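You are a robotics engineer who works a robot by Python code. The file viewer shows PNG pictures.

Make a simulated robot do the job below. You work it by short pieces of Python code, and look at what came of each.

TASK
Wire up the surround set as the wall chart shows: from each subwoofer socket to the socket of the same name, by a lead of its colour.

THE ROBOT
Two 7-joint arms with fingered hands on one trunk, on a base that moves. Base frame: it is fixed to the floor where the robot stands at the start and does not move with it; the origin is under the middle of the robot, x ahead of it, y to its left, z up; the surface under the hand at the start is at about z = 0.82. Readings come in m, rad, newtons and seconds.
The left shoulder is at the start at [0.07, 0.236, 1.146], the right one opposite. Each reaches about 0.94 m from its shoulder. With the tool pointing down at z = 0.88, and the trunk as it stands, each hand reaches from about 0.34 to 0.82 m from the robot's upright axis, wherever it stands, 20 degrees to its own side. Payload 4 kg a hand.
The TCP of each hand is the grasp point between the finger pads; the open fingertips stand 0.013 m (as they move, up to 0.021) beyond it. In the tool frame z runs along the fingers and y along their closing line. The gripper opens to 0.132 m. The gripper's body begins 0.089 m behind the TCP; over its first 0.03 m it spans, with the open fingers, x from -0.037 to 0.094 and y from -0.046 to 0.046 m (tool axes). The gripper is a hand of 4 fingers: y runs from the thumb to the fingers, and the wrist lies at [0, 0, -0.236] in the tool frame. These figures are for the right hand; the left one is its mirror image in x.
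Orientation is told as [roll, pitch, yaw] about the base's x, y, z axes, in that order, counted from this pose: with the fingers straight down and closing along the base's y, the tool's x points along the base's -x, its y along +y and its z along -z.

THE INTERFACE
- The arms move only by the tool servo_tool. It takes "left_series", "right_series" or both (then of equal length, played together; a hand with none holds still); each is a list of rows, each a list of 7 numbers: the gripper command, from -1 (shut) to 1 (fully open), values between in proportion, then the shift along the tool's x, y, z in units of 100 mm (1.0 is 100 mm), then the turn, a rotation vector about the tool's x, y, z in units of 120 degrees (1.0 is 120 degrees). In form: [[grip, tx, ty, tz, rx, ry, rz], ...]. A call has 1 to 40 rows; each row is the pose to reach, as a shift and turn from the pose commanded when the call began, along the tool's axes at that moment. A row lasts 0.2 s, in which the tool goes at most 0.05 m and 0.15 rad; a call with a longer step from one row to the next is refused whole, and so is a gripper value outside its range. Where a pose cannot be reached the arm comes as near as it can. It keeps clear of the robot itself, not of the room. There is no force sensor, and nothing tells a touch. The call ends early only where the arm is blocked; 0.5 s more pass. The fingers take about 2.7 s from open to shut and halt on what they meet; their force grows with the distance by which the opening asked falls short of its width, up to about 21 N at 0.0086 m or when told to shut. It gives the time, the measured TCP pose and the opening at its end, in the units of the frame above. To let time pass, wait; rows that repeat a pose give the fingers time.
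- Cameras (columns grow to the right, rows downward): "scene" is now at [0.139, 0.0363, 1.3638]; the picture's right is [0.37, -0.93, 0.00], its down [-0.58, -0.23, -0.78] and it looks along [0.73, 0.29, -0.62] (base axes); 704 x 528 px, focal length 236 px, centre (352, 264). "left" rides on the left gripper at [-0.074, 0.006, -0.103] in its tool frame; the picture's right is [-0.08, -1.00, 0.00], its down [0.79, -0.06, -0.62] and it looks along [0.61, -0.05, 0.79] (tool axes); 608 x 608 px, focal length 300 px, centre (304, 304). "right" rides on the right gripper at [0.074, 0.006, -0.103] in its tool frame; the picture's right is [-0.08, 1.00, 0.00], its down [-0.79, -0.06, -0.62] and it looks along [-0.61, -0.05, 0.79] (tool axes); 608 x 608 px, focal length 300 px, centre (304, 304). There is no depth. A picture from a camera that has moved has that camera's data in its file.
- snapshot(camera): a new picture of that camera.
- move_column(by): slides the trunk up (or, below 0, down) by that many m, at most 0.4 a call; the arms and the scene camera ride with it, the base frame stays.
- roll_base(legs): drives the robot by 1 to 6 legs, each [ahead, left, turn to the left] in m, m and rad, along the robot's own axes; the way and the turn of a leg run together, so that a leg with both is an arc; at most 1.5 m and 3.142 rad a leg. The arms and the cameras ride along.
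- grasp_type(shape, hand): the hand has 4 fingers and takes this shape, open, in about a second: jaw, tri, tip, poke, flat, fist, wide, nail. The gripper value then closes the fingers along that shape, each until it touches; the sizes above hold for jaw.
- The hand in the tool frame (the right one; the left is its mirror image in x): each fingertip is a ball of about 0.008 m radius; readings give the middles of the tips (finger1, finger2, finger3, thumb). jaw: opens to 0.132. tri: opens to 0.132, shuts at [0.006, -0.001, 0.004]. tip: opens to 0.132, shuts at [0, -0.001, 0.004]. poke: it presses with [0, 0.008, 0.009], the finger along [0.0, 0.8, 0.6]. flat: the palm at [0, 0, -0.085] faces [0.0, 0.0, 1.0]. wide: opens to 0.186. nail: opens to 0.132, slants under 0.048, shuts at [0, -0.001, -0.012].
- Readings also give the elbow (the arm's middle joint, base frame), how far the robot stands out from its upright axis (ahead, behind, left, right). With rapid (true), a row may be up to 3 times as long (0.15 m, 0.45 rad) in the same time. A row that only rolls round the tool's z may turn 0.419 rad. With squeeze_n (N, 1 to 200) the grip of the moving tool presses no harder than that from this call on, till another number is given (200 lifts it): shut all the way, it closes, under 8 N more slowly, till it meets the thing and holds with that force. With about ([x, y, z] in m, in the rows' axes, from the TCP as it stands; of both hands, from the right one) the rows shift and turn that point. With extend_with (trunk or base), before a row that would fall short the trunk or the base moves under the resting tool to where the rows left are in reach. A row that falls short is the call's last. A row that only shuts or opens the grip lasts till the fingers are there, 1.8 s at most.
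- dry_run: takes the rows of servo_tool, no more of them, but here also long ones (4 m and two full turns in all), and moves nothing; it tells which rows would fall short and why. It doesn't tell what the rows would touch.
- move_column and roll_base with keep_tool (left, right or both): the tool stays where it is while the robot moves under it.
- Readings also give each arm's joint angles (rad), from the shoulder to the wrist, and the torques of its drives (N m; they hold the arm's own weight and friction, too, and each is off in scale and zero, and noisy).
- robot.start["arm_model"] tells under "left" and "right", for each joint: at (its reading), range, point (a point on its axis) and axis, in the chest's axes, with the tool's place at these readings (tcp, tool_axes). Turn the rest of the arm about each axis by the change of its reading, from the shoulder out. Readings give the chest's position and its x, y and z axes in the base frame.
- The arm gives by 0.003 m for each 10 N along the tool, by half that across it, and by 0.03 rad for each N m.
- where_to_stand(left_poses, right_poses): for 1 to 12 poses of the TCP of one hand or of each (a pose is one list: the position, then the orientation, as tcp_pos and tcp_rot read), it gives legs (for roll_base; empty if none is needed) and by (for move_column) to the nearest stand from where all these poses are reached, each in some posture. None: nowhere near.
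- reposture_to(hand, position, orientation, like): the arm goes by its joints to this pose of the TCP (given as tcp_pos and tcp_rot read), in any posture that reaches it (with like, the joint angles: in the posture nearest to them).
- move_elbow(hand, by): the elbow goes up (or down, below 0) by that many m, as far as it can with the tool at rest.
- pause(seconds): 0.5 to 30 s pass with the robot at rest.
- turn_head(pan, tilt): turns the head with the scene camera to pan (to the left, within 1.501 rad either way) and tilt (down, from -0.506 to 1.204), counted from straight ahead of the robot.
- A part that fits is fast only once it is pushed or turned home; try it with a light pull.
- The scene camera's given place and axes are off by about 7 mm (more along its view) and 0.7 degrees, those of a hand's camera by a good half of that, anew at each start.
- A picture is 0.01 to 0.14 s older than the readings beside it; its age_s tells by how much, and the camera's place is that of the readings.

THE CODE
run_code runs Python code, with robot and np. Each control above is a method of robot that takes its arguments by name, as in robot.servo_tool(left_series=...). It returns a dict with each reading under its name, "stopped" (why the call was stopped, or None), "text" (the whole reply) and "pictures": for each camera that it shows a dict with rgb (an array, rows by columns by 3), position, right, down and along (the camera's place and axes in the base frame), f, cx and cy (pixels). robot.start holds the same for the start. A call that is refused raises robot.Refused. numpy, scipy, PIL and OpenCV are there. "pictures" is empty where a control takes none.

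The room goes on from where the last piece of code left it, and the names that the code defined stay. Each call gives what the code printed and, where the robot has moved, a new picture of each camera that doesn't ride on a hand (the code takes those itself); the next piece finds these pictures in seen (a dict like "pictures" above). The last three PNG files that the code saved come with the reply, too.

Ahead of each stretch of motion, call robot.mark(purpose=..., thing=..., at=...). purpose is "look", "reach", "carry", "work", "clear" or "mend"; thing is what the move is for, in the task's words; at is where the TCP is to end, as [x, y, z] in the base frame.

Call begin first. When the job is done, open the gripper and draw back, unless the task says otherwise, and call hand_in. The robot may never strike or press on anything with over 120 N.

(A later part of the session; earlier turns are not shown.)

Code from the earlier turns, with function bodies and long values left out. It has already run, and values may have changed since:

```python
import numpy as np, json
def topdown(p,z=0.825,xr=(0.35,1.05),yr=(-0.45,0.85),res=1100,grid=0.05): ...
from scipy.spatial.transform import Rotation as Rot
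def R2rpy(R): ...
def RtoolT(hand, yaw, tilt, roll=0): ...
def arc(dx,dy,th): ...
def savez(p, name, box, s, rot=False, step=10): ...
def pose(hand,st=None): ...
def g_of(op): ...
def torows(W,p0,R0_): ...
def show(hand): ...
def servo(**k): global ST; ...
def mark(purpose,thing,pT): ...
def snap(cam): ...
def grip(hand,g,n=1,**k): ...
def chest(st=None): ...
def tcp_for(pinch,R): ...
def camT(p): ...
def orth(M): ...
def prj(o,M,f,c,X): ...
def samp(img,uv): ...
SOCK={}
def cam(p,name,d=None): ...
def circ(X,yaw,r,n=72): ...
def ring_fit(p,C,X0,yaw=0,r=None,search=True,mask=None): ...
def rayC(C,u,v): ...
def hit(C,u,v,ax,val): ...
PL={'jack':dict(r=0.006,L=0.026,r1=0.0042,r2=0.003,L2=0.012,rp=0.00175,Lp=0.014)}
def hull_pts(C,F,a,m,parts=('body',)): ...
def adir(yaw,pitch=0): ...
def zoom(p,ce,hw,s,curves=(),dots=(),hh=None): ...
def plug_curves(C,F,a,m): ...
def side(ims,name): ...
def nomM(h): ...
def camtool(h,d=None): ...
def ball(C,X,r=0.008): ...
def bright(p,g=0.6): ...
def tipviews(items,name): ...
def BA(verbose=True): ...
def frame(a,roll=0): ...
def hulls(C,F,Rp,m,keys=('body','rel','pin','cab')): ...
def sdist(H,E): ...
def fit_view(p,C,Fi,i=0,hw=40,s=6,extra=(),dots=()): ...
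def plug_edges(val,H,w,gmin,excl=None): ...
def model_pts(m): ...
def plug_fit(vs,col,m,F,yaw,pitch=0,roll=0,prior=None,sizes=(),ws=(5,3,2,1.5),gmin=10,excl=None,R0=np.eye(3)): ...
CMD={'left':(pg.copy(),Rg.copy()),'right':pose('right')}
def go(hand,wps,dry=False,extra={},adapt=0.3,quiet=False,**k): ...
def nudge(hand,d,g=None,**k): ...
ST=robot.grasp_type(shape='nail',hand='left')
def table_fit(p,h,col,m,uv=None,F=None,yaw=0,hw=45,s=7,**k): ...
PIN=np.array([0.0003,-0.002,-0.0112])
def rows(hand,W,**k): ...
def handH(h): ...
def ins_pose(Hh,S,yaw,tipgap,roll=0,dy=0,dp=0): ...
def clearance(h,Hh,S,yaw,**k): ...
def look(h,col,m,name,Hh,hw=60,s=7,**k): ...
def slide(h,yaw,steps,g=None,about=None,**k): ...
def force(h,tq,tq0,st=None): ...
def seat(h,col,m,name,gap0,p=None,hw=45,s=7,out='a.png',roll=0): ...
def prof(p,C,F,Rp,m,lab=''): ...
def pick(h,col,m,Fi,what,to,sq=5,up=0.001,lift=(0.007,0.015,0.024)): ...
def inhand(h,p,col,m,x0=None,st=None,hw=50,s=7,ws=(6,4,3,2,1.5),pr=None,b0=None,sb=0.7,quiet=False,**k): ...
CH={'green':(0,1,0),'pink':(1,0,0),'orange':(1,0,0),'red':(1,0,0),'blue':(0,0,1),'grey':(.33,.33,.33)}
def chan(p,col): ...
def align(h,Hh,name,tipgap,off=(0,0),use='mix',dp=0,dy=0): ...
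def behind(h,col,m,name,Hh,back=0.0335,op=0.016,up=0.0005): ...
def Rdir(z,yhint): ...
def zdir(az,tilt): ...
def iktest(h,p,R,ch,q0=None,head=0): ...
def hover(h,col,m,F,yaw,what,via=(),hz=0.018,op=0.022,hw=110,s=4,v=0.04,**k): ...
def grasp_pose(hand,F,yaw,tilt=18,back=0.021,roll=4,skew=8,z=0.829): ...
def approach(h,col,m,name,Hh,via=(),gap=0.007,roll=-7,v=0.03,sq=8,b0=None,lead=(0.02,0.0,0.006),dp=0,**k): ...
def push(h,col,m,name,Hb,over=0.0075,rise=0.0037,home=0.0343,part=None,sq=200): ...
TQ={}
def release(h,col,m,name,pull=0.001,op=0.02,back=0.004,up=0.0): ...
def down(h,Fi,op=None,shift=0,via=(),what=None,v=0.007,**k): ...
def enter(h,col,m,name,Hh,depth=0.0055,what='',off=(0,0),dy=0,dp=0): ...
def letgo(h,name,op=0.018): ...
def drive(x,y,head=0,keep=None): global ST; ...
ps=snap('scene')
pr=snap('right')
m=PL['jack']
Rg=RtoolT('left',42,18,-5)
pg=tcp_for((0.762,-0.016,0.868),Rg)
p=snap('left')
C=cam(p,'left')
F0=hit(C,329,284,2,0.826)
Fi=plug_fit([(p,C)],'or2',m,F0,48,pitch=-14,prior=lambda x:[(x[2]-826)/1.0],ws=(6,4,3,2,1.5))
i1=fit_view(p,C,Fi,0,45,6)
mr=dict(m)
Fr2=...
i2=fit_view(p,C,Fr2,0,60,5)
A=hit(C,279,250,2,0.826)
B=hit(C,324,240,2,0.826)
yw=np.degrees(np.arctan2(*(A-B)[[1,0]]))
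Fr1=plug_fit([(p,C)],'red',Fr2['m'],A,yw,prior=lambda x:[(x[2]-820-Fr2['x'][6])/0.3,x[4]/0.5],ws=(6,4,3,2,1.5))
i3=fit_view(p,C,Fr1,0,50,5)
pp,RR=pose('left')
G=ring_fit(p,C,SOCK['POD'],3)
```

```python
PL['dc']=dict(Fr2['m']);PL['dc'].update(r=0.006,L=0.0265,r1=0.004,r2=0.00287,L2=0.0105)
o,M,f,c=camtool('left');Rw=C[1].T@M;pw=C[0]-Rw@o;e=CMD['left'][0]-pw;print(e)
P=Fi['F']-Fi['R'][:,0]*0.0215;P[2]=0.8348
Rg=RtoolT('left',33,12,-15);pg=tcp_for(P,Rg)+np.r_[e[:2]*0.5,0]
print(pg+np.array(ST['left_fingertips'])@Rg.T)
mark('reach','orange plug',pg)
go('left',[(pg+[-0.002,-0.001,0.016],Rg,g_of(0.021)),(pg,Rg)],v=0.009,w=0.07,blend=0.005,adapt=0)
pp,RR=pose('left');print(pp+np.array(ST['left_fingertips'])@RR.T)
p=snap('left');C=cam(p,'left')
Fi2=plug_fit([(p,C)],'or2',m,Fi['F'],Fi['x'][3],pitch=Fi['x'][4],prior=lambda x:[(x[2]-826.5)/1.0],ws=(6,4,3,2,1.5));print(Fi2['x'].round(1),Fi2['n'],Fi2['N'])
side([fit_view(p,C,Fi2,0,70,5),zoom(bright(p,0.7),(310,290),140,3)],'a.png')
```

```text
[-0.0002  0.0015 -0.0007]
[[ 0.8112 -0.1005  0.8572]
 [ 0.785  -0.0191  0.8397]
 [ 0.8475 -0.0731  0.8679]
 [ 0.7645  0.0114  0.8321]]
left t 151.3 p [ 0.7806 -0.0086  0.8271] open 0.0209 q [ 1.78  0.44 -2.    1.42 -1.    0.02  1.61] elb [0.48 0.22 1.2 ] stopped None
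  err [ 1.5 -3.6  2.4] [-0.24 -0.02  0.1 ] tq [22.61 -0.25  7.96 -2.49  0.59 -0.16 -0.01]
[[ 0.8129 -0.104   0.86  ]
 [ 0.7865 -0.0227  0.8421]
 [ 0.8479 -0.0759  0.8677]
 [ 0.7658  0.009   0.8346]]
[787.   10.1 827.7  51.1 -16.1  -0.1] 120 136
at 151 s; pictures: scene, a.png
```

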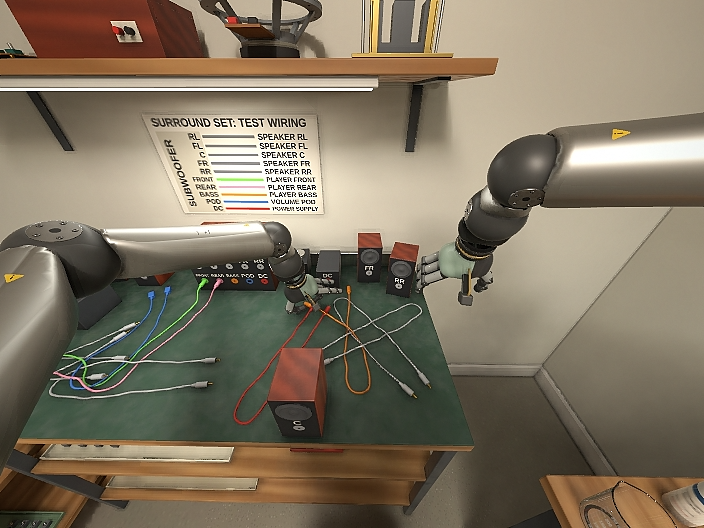

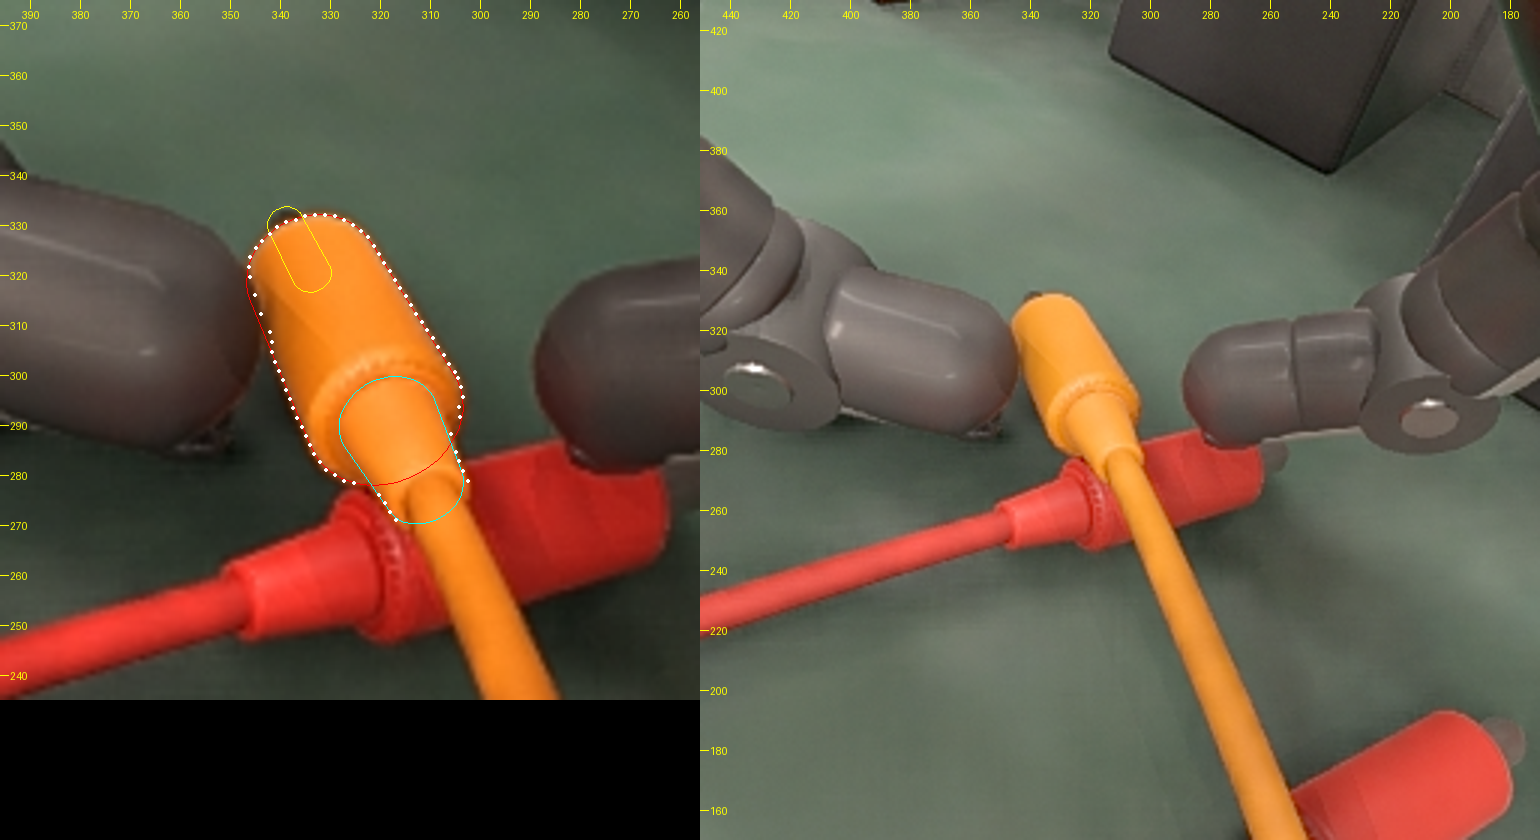

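```python
pc_,Rc_=CMD['left'];lf=frame(adir(33))[:,1]
rows('left',[(pc_+lf*0.002+[0,0,-0.0005],Rc_,-1)],squeeze_n=6)
p=snap('left');C=cam(p,'left');o,M,f,c=camtool('left');Rw=C[1].T@M;pw=C[0]-Rw@o;H=handH('left')
Fh=H.T@Rw.T@(Fi2['F']-pw);a=H.T@Rw.T@Fi2['R'][:,0];print(Fh,a)
best=None
for yy in (0,6,12,18):
  for pt_ in (-35,-28,-20):
    mid=np.array(ST['left_fingertips'])[[1,3]].mean(0)@H;F0=mid+adir(yy,pt_)*0.020-[0,0,0.002]
    try: Hn=inhand('left',p,'or2',m,np.r_[F0*1000,yy,pt_,0],quiet=True)
    except Exception as e: continue
    if best is None or Hn['n']>best['n']: best=Hn
H0=inhand('left',p,'or2',m,best['x'])
side([H0['im'],zoom(bright(p,0.7),(310,290),120,3)],'a.png')
```

```text
t 152.2 err [ 1.3 -3.9  2. ] [-0.24 -0.02  0.1 ] open 0.0144 [ 0.0006  0.0139 -0.0117  0.     -0.0151 -0.0122] tq [22.36 -0.65  8.09 -2.37  0.52 -0.08  0.01]
[0.017  0.0076 0.0011] [ 0.8548  0.359  -0.3748]
inhand [ 15.8   5.8   2.4  18.5 -23.2   0. ] b 19.0 tips off [-0.   2.3] 90 93 sd [0.38 0.08 0.38 0.14 0.45]
at 152 s; pictures: scene, a.png
```

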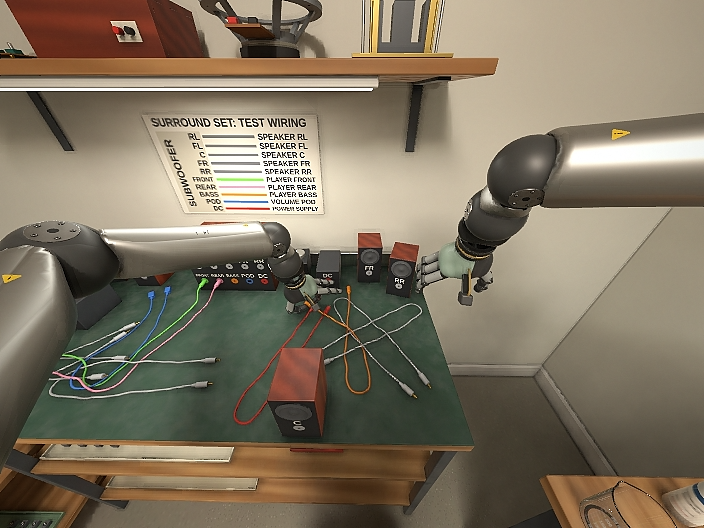

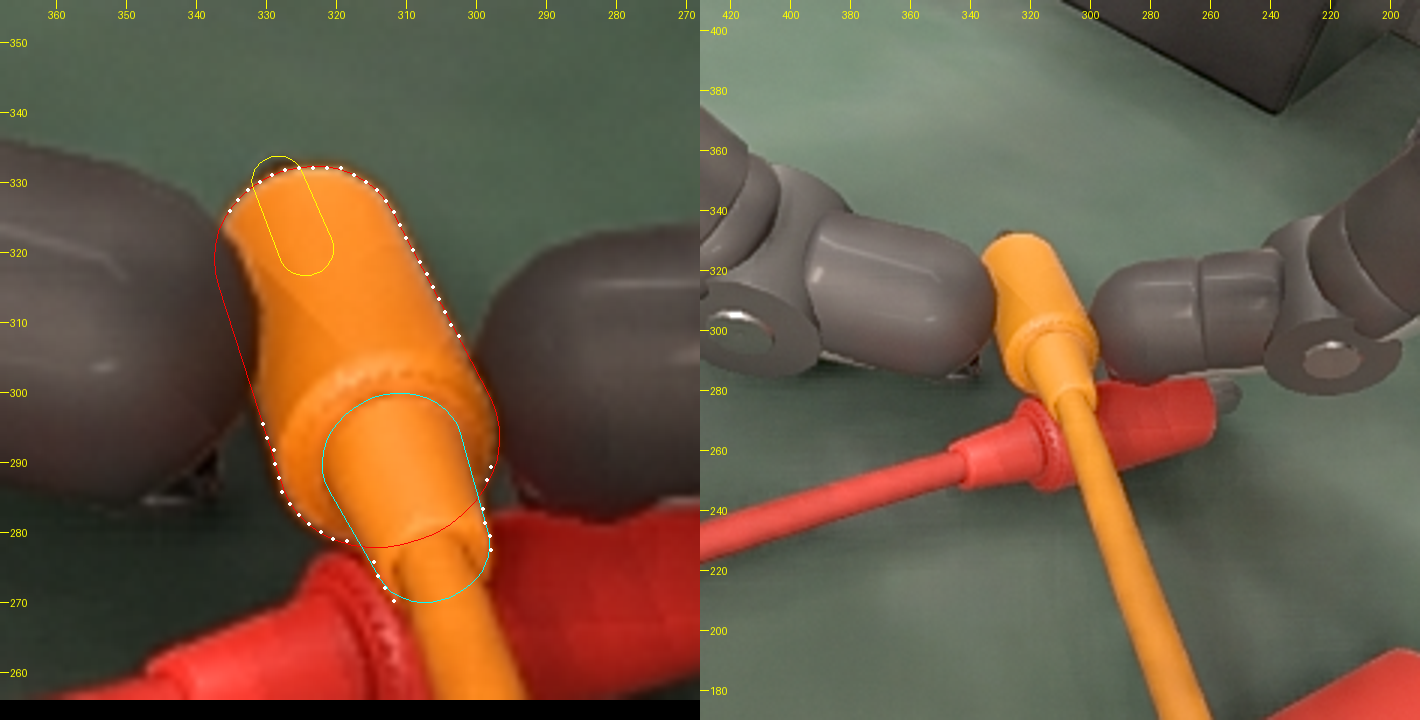

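```python
pc_,Rc_=CMD['left']
tgt=ins_pose(dict(H0,Rt=H0['Rt']),SOCK['sBASS'],0,0.007)[0]
mark('carry','orange plug to subwoofer BASS',tgt)
rows('left',[(pc_+[0,0,0.001],Rc_,-1),(pc_+[0,0,0.002],Rc_,-1),(pc_+[0,0,0.004],Rc_,-1),(pc_+[0,0,0.008],Rc_,-1),(pc_+[0,0.002,0.013],Rc_,-1)],squeeze_n=8)
def refit(h,col,m,Hh,p=None,yy=(0,),pp=(0,5,10),**k):
    p=p or snap(h);best=None
    for dy in yy:
      for dp in pp:
        a0=adir(Hh['x'][3],Hh['x'][4]);a1=adir(Hh['x'][3]+dy,Hh['x'][4]+dp);x0=Hh['x'].copy();x0[:3]+=(a1-a0)*21;x0[4]+=dp;x0[3]+=dy
        try: Hn=inhand(h,p,col,m,x0,quiet=True,**k)
        except Exception as e: continue
        if best is None or Hn['n']>best['n']: best=Hn
    Hn=inhand(h,p,col,m,best['x'],ws=(3,2,1.5),**k);Hn['pic']=p
    side([Hn['im'],zoom(bright(p,0.7),(304,270),175,2)],'a.png');return Hn
H1=refit('left','or2',m,H0,yy=(0,-9,-18),pp=(0,8,16))
```

```text
t 153.9 err [ 2.5 -2.4  1.4] [-0.2  -0.06  0.1 ] open 0.0098 [ 0.0002  0.0128 -0.0119  0.0002 -0.0153 -0.013 ] tq [23.26 -1.26  8.47 -2.68  0.66 -0.18  0.02]
inhand [ 17.6   5.    2.9  11.8 -17.6  -0. ] b 19.9 tips off [-0.1  3.7] 96 100 sd [0.46 0.08 0.43 0.11 0.63]
at 154 s; pictures: scene, a.png
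```

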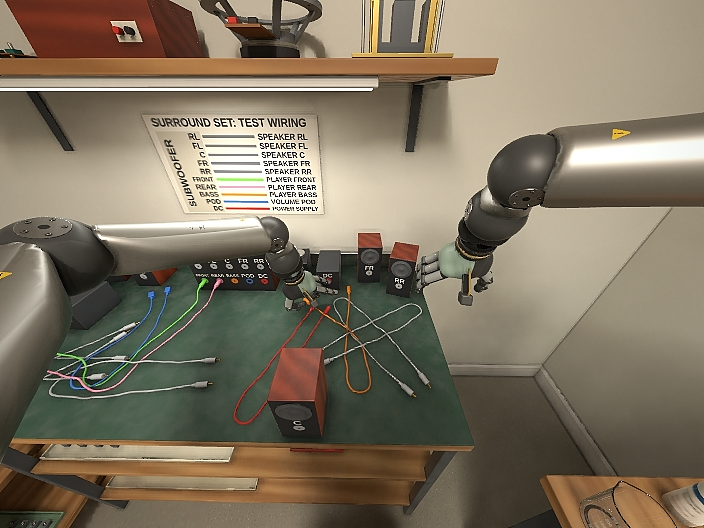

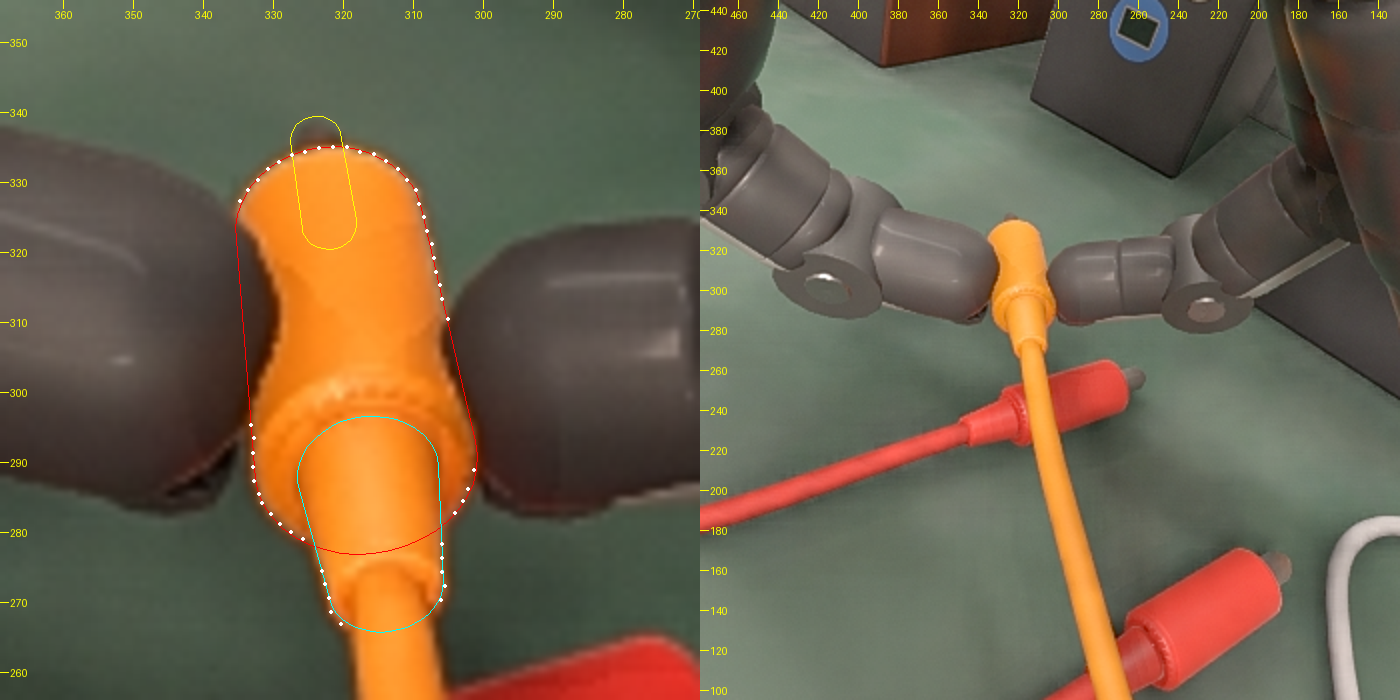

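```python
R1=RtoolT('left',46,15,-9);R2=RtoolT('left',56,16,-6)
go('left',[(tcp_for((0.760,0.04,0.850),R1),R1),(tcp_for((0.745,0.125,0.850),R2),R2)],v=0.02,w=0.08,adapt=0.5)
H2=refit('left','or2',m,H1,yy=(0,-8),pp=(0,6,12,18))
topdown(snap('scene'),0.825,(0.40,1.0),(-0.40,0.35),1300).save('b.png')
```

```text
left t 156.4 p [0.7503 0.1229 0.8404] open 0.0098 q [ 1.85  0.53 -2.06  1.47 -1.24 -0.03  1.9 ] elb [0.47 0.25 1.22] stopped None
  err [ 1.1 -2.7  1. ] [ 0.01 -0.01 -0.18] tq [23.25 -1.84  8.23 -3.04 -0.06 -0.33  0.02]
inhand [ 18.    4.8   2.   10.4 -18.3   0. ] b 20.5 tips off [0.5 4.1] 68 75 sd [0.59 0.12 0.56 0.15 0.75]
at 156 s; pictures: scene, a.png, b.png
```

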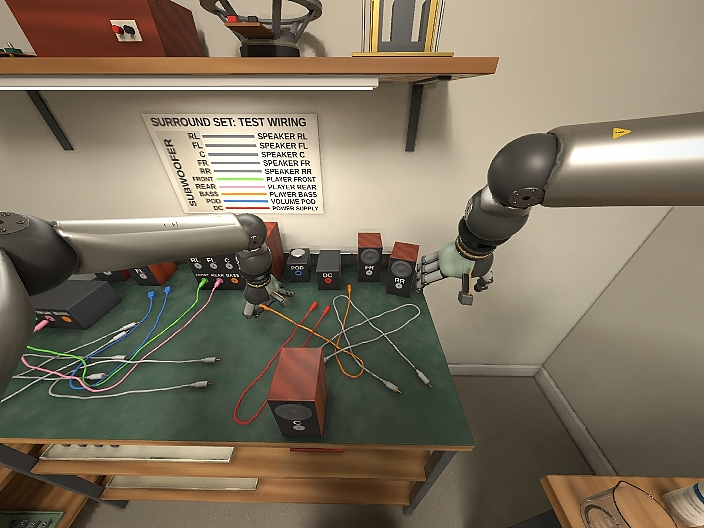

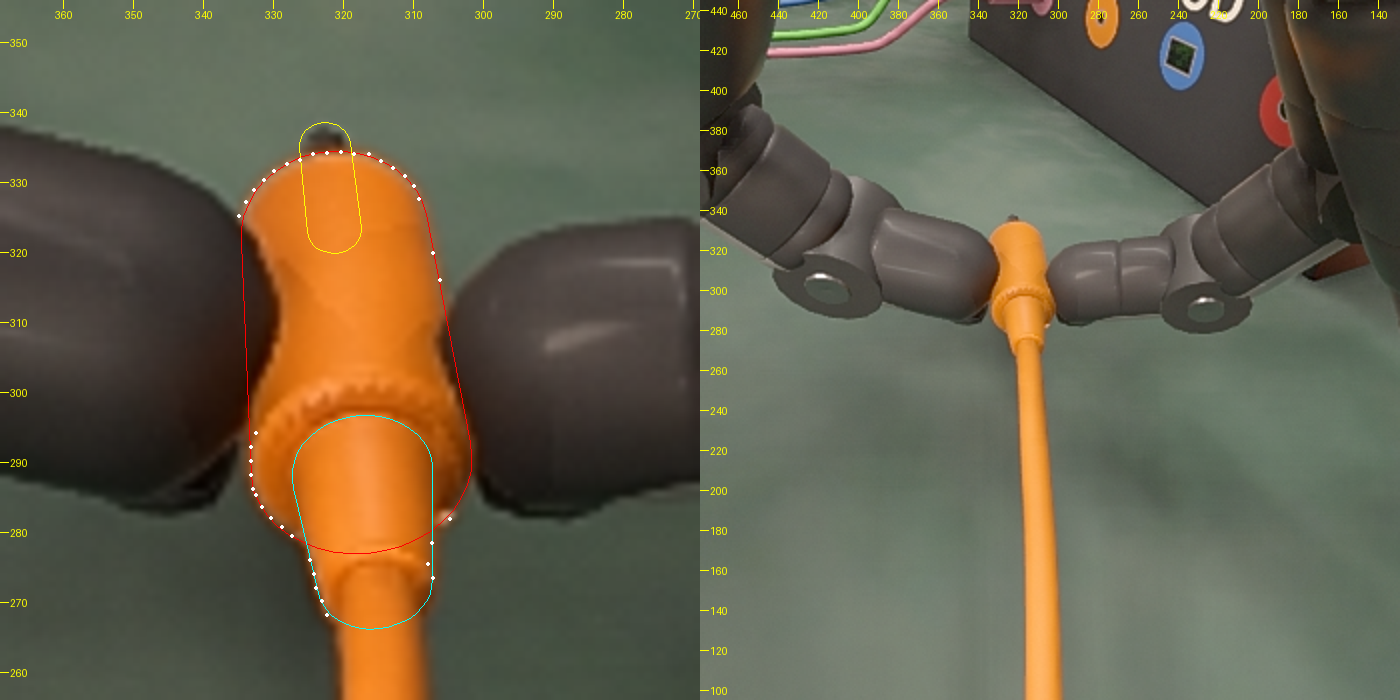

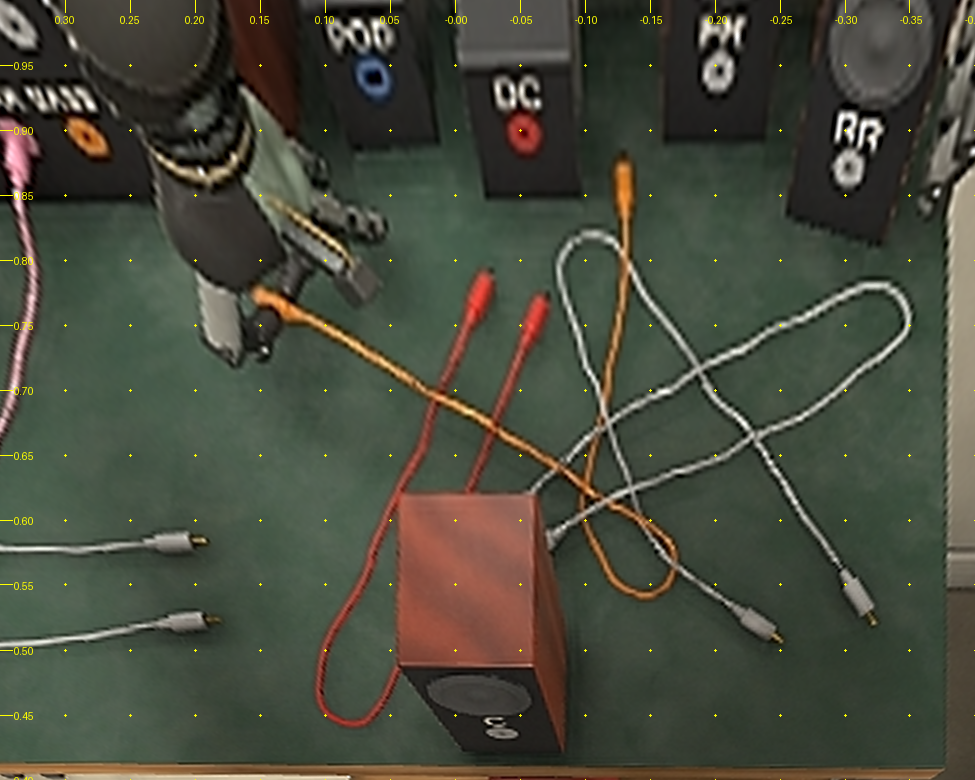

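```python
R2=RtoolT('left',58,16,-6)
go('left',[(tcp_for((0.745,0.22,0.853),R2),R2),(tcp_for((0.750,0.285,0.864),R2),R2)],v=0.022,w=0.08,adapt=0.5)
H3=refit('left','or2',m,H2,yy=(0,-8),pp=(0,6,12,18))
topdown(snap('scene'),0.825,(0.40,1.0),(-0.40,0.45),1300).save('b.png')
```

```text
left t 159.7 p [0.7548 0.2841 0.8535] open 0.0099 q [ 1.91  0.78 -2.13  1.35 -1.2   0.02  1.58] elb [0.42 0.32 1.22] stopped None
  err [ 0.7 -1.6  0.1] [ 0.01 -0.14  0.03] tq [21.97 -3.93  8.4  -2.54  0.14 -0.24  0.05]
inhand [ 16.6   3.7   3.4   7.8 -19.7  -0. ] b 18.6 tips off [0.6 2. ] 78 85 sd [0.62 0.09 0.59 0.12 0.79]
at 160 s; pictures: scene, a.png, b.png
```

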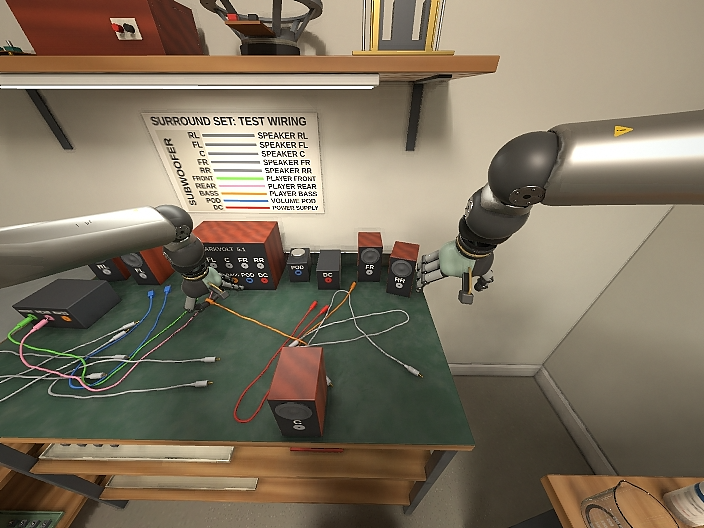

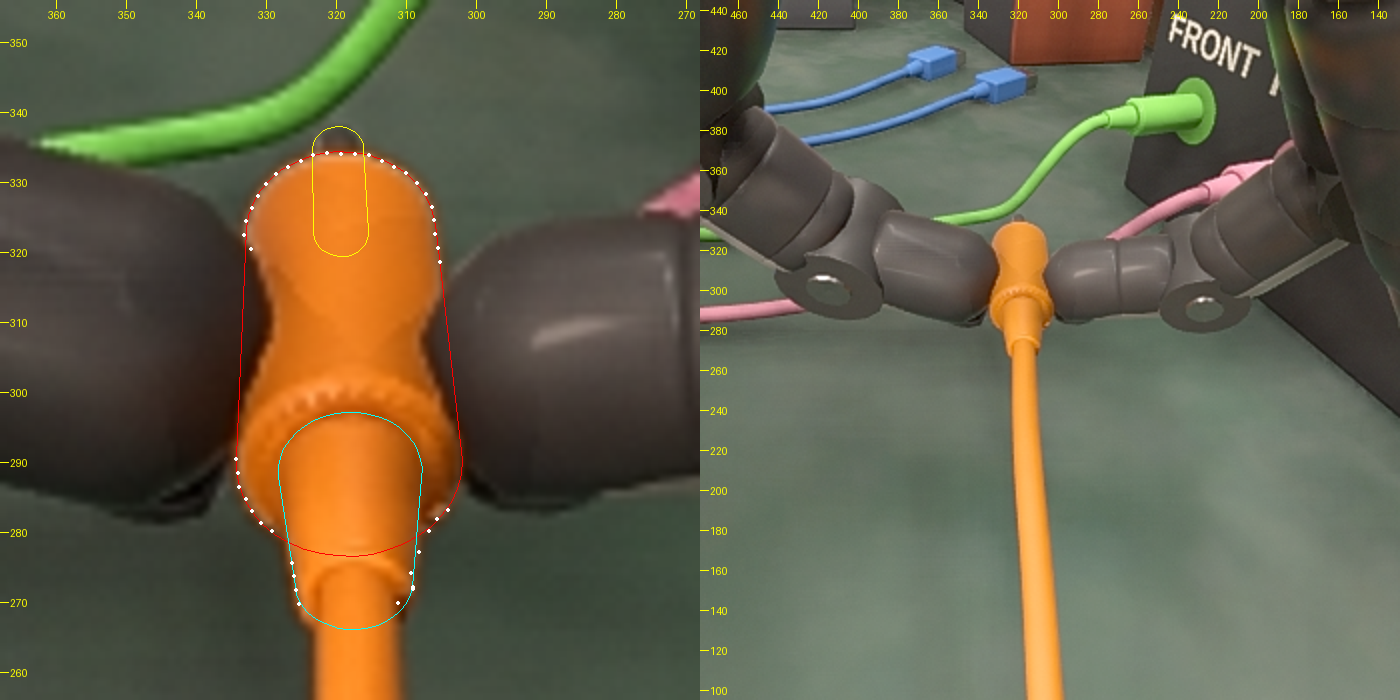

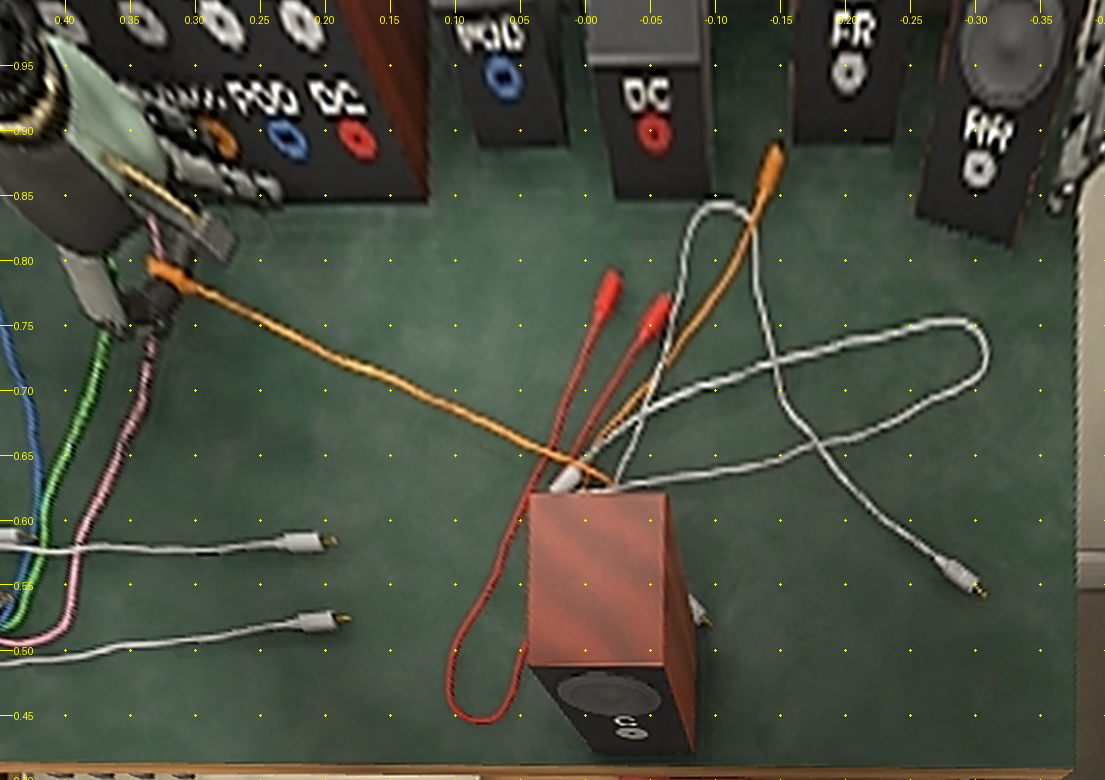

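```python
H3['x'][:3]=(H3['x'][:3]+H2['x'][:3])/2
H3=inhand('left',H3['pic'],'or2',m,H3['x'],b0=19.6,sb=0.5)
Rv=RtoolT('left',22,18,2)
Hs=approach('left','or2',m,'sBASS',H3,via=[(tcp_for((0.772,0.258,0.874),Rv),Rv)],roll=7,v=0.02,b0=19.6,w=0.1,lead=(0.015,0,0.003))
savez(Hs['pic'],'b.png',(100,150,560,480),2.2,True,20)
```

```text
inhand [ 17.3   3.8   2.8   7.7 -19.   -0. ] b 19.4 tips off [0.5 2.6] 78 87 sd [0.35 0.06 0.33 0.12 0.52]
left t 163.0 p [0.8145 0.2532 0.8573] open 0.0087 q [ 1.9   0.66 -2.21  1.21 -1.02  0.11  0.43] elb [0.44 0.29 1.22] stopped None
  err [-0.9  0.5  1. ] [ 0.14 -0.18  0.16] tq [22.98 -2.6   7.23 -3.81  0.55 -0.3   0.  ]
inhand [ 16.6   5.    2.1  13.  -19.   -0. ] b 19.3 tips off [-0.2  3.7] 83 85 sd [0.43 0.08 0.42 0.13 0.54]
ring [0.8519 0.2534 0.8647] share 0.78 | tip->hole by size [ 8.  -2.1  0.3] by plane [ 7.3 -2.2  0.6] plug yaw/pitch [5.1 0.7]
at 163 s; pictures: scene, a.png, b.png
```

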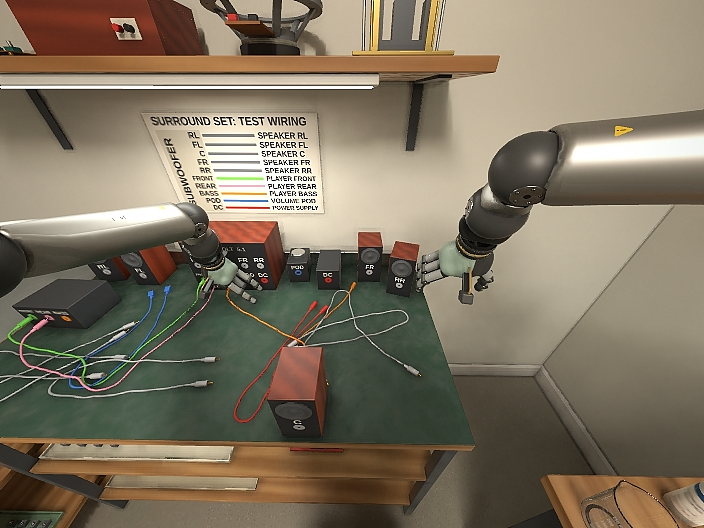

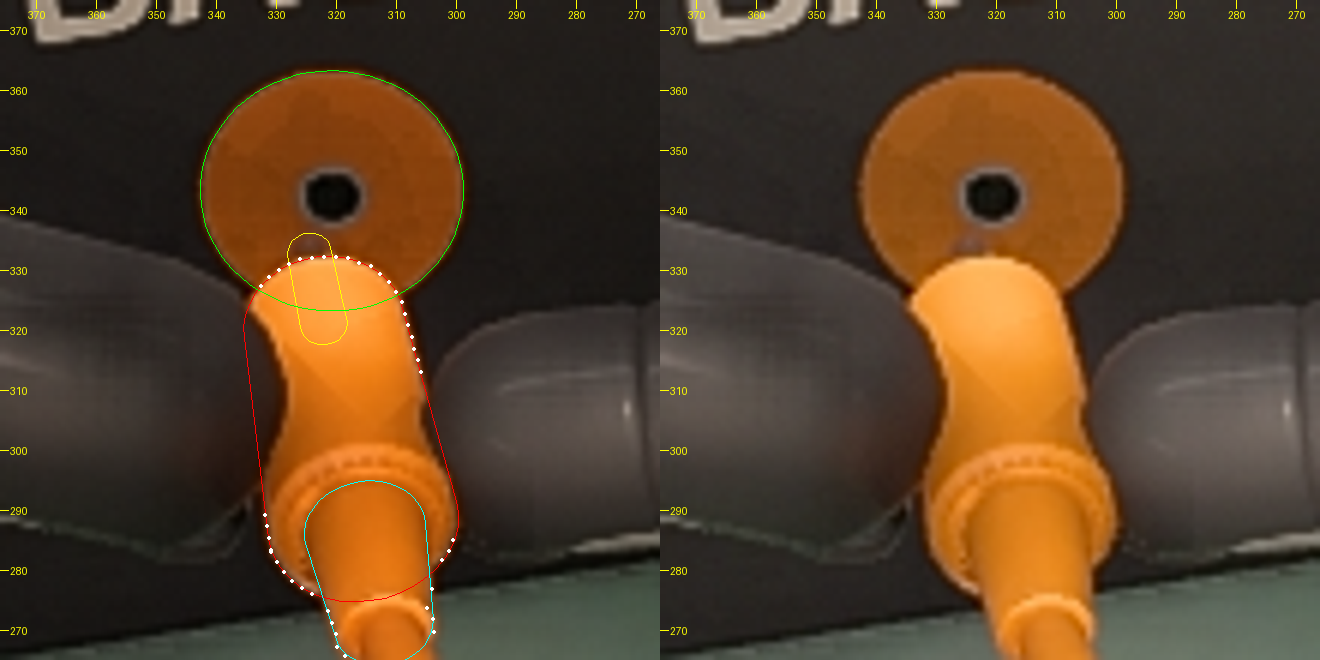

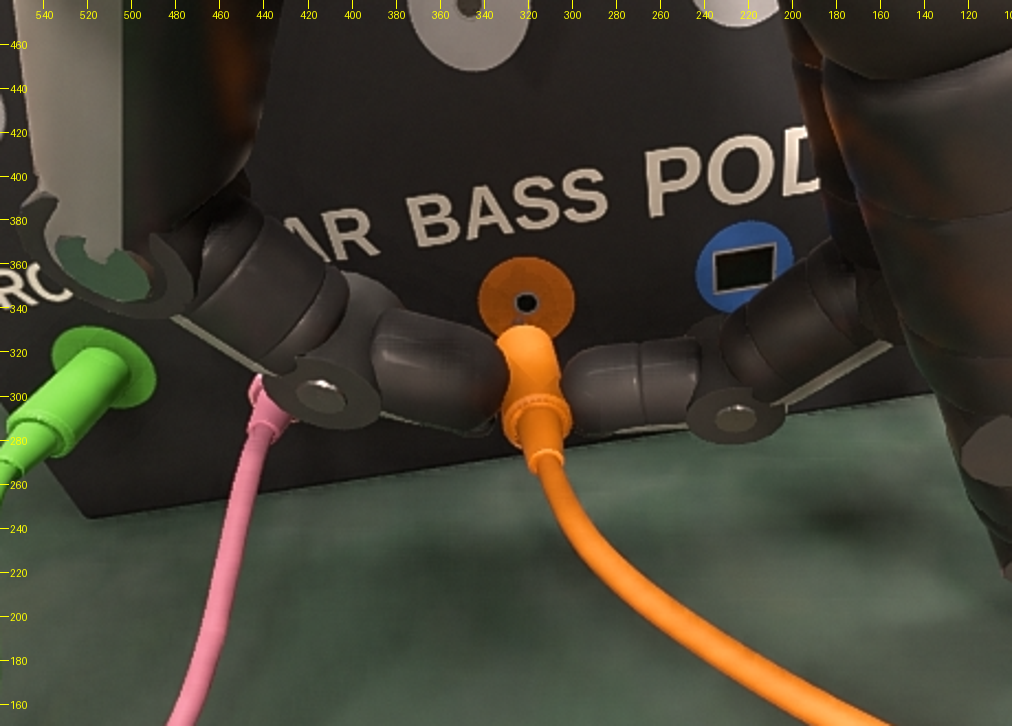

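```python
He=enter('left','or2',m,'sBASS',Hs,depth=0.0055,what='orange plug into subwoofer BASS',dy=1)
```

```text
t 164.9 err [-1.9 -2.1 -2.3] [-0.04 -0.02  0.04] open 0.008 [-0.0008  0.011  -0.0113  0.0004 -0.0138 -0.0122] tq [24.06 -3.57  7.82 -4.73  1.2  -0.47 -0.02]
  force [ 2.1 -0.4  0.8]
inhand [ 16.    5.1   3.2  13.8 -16.9  -0. ] b 18.4 tips off [0.3 3.3] 81 85 sd [0.49 0.09 0.47 0.13 0.69]
ring [0.8523 0.253  0.8628] share 0.58 | tip->hole by size [-2.7  0.  -0.3] by plane [-3.9 -0.   0.4] plug yaw/pitch [1.6 2.2]
at 165 s; pictures: scene, a.png
```

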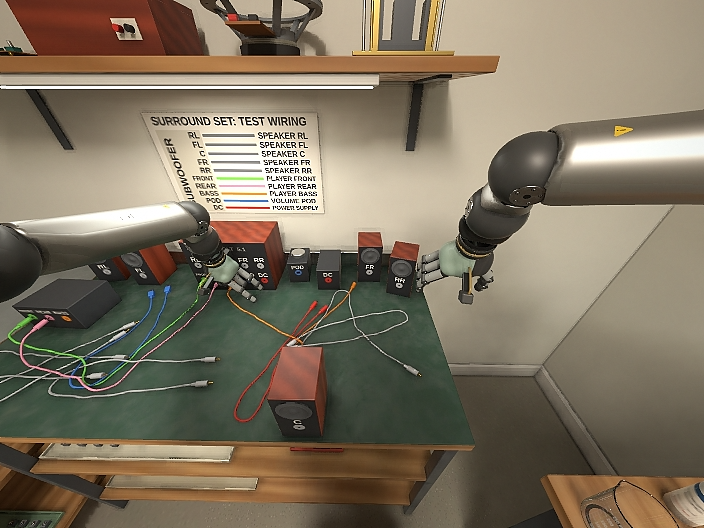

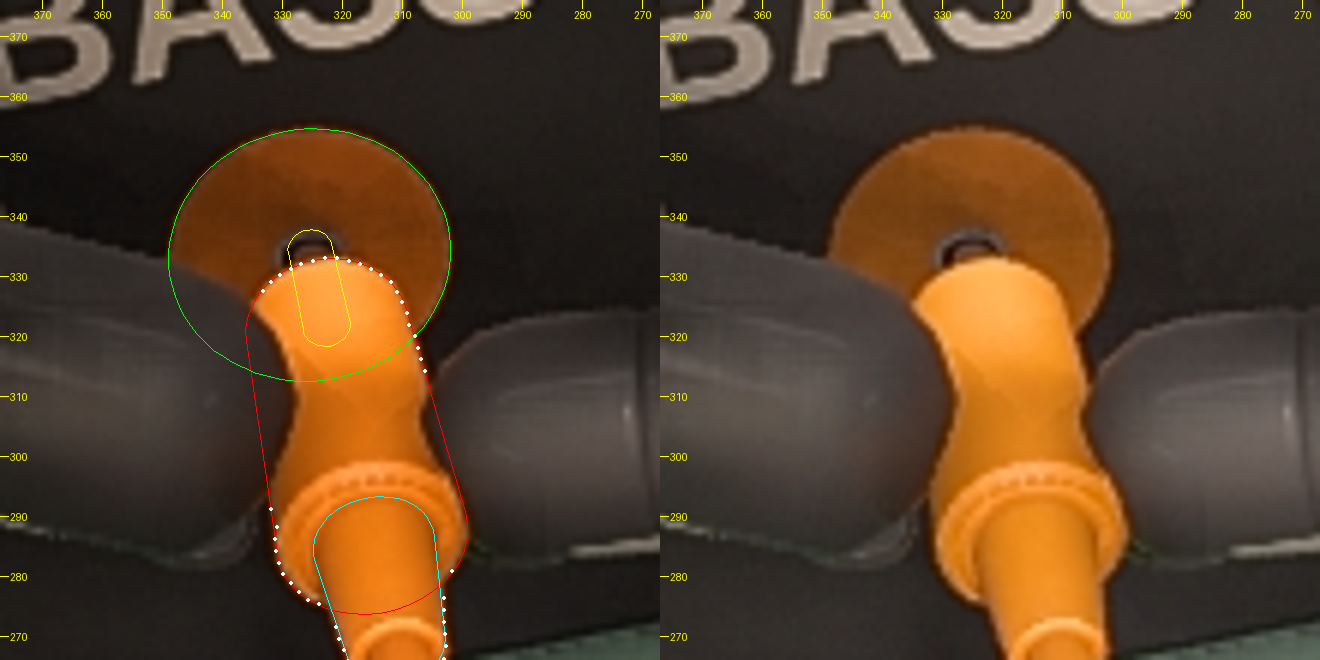

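```python
tq=np.array(ST['left_joint torques'])
slide('left',0,[(1.2,0,0),(2.4,0,0)]);print(force('left',ST['left_joint torques'],tq))
He2=look('left','or2',m,'sBASS',refit('left','or2',m,He,pp=(0,4,8)))
```

```text
t 166.0 err [ 0.9  0.4 -2.1] [-0.06 -0.07  0.15] open 0.0076 [-0.0003  0.0119 -0.0121  0.0004 -0.0138 -0.0122] tq [24.71 -3.56  7.78 -4.83  1.37 -0.59 -0.01]
[0.7 0.1 0.3]
inhand [ 16.2   4.5   3.1  11.4 -17.4  -0. ] b 18.4 tips off [-0.3  3.6] 83 91 sd [0.58 0.1  0.54 0.13 0.82]
inhand [ 16.1   4.5   3.2  11.4 -17.5  -0. ] b 18.4 tips off [-0.3  3.6] 83 91 sd [0.58 0.1  0.55 0.13 0.82]
ring [0.8514 0.2535 0.8638] share 0.58 | tip->hole by size [-5.9 -0.  -0.3] by plane [-6.2 -0.  -0.2] plug yaw/pitch [-0.7  1.4]
at 166 s; pictures: scene, a.png
```

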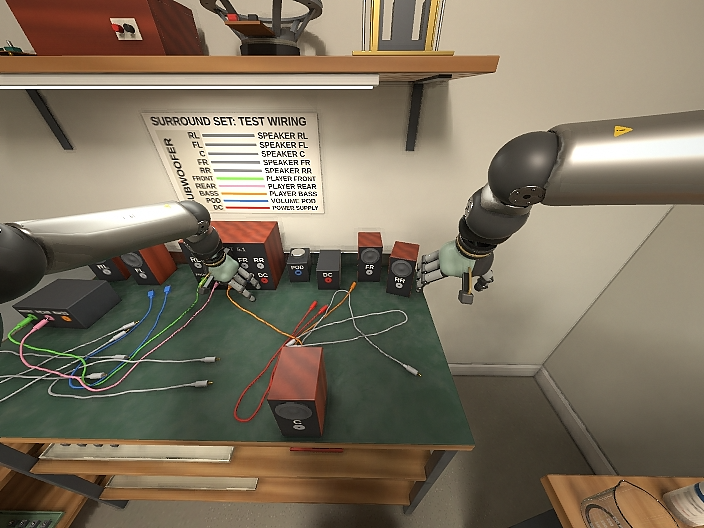

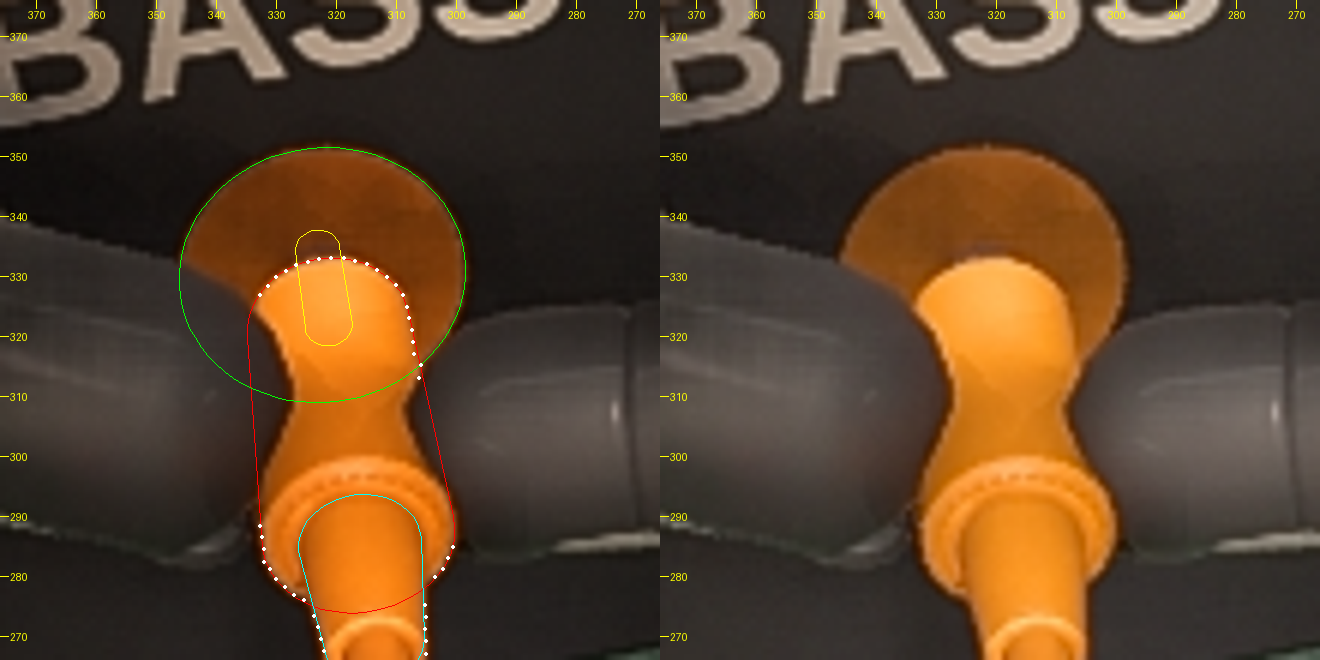

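```python
TQ['left']=np.array(ST['left_joint torques'])-(np.array(ST['left_joint torques'])-tq)
pin_=CMD['left'][0]+CMD['left'][1]@PIN
slide('left',0,[(1.5,0,0.2,1.5),(3.5,0,0.4,3),(5.5,0,0.6,4.5),(7.5,0,0.8,5),(9.0,0,0.8,5)],about=pin_,squeeze_n=12);print(force('left',ST['left_joint torques'],tq))
Hx=refit('left','or2',m,He2,yy=(0,-5),pp=(0,4,8))
Sx_=seat('left','or2',m,'sBASS',0.002,p=Hx['pic'],out='b.png')
```

```text
t 167.5 err [-5.4  0.6 -1.2] [-0.05  0.56 -0.93] open 0.0064 [-0.0003  0.0119 -0.0121  0.     -0.0137 -0.0135] tq [28.24 -5.03  9.68 -7.36  4.48 -1.79  0.46]
[12.5  0.1  0.2]
inhand [ 15.6   2.8   3.3   7.3 -16.8  -0. ] b 17.5 tips off [0.2 4.5] 90 95 sd [0.46 0.08 0.43 0.12 0.67]
gap 4.6 mm yaw/pitch [-0.8  0.2] 77 84 ring moved [ 0.4  0.3 -1.1] share 0.44 tips [-22.3  -0.    4. ]
at 168 s; pictures: scene, a.png, b.png
```

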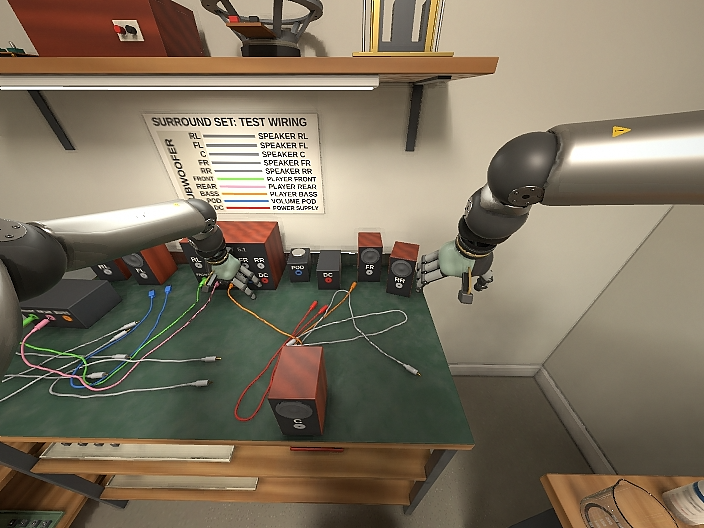

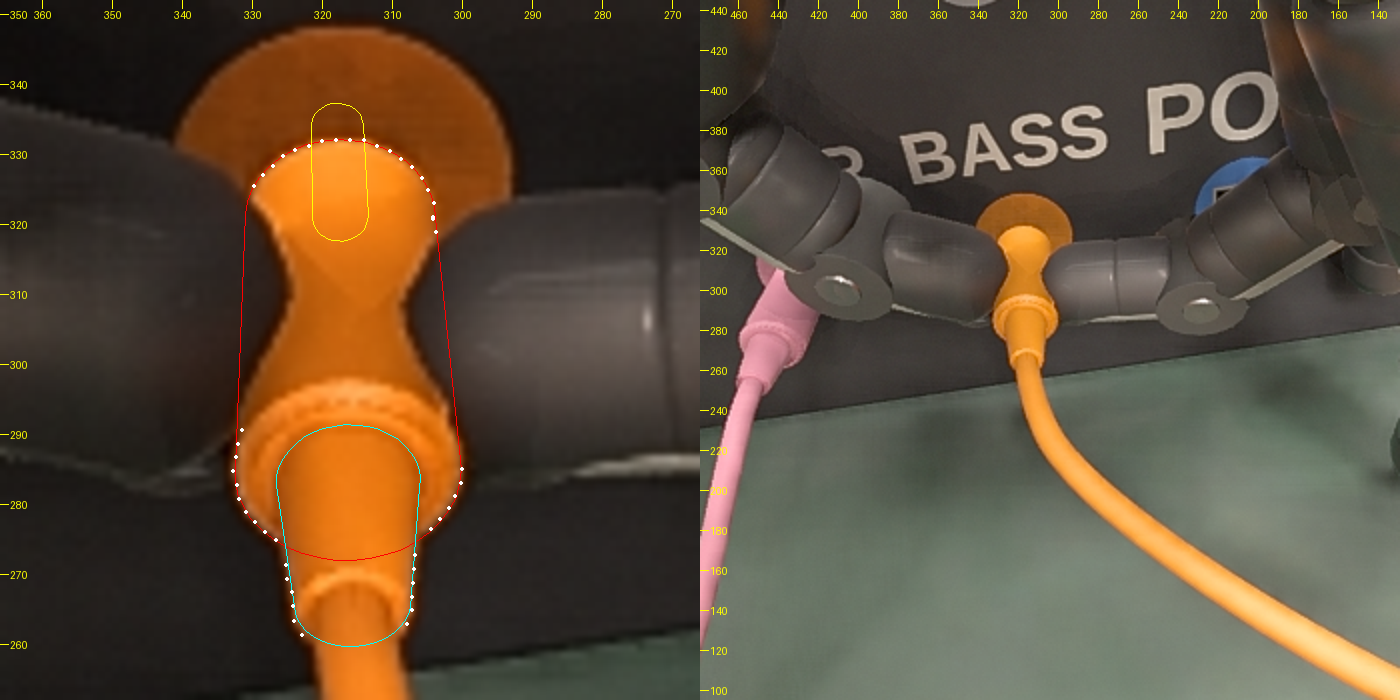

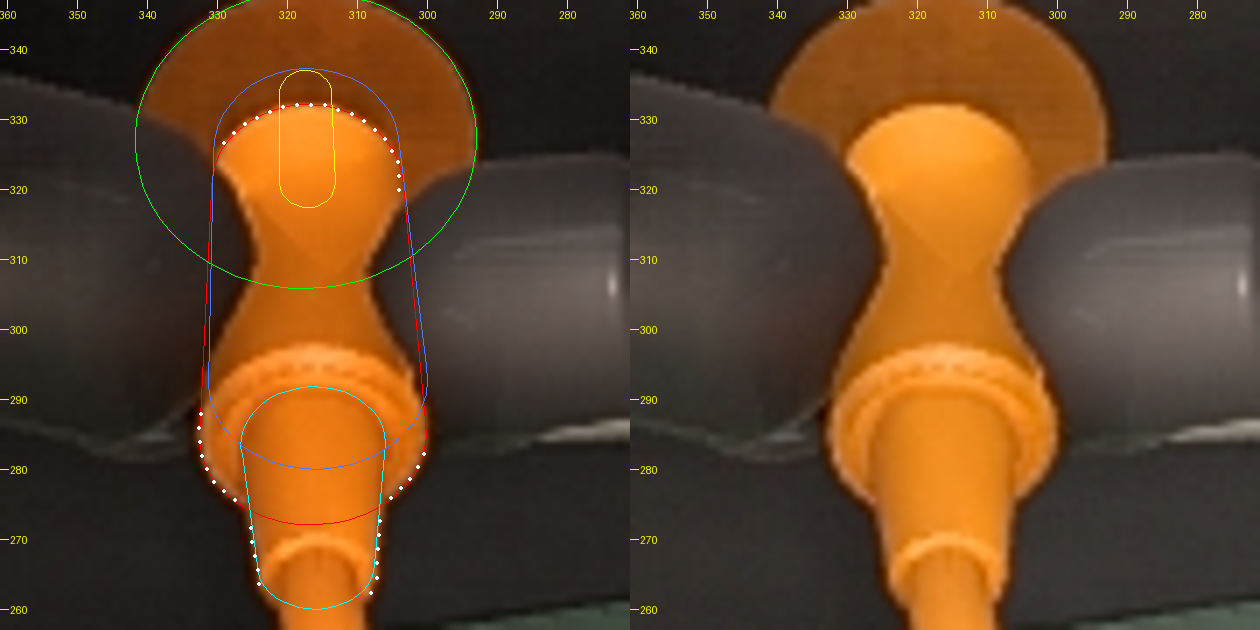

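```python
def tipsW(h):
    pp,RR=pose(h);return pp+np.array(ST[h+'_fingertips'])@RR.T
print(tipsW('left'));print(ST['left_fingertips'])
def ypr(h,R=None):
    R=pose(h)[1] if R is None else R;Q=R@handH(h);e=Rot.from_matrix(Q).as_euler('ZXY',degrees=True);return np.array([e[0],-e[2],e[1]]).round(1)
print('yaw tilt roll',ypr('left'))
savez(bright(Hx['pic'],0.6),'a.png',(0,150,608,608),2,True,50)
```

```text
[[0.8036 0.1815 0.834 ]
 [0.829  0.2406 0.8663]
 [0.8473 0.1723 0.8483]
 [0.8321 0.2654 0.8719]]
[[-0.0233, 0.0782, 0.004], [-0.0003, 0.0119, -0.0121], [0.0236, 0.0792, 0.0027], [0.0, -0.0137, -0.0135]]
yaw tilt roll [-7.5 16.7  9.2]
at 168 s; pictures: a.png
```

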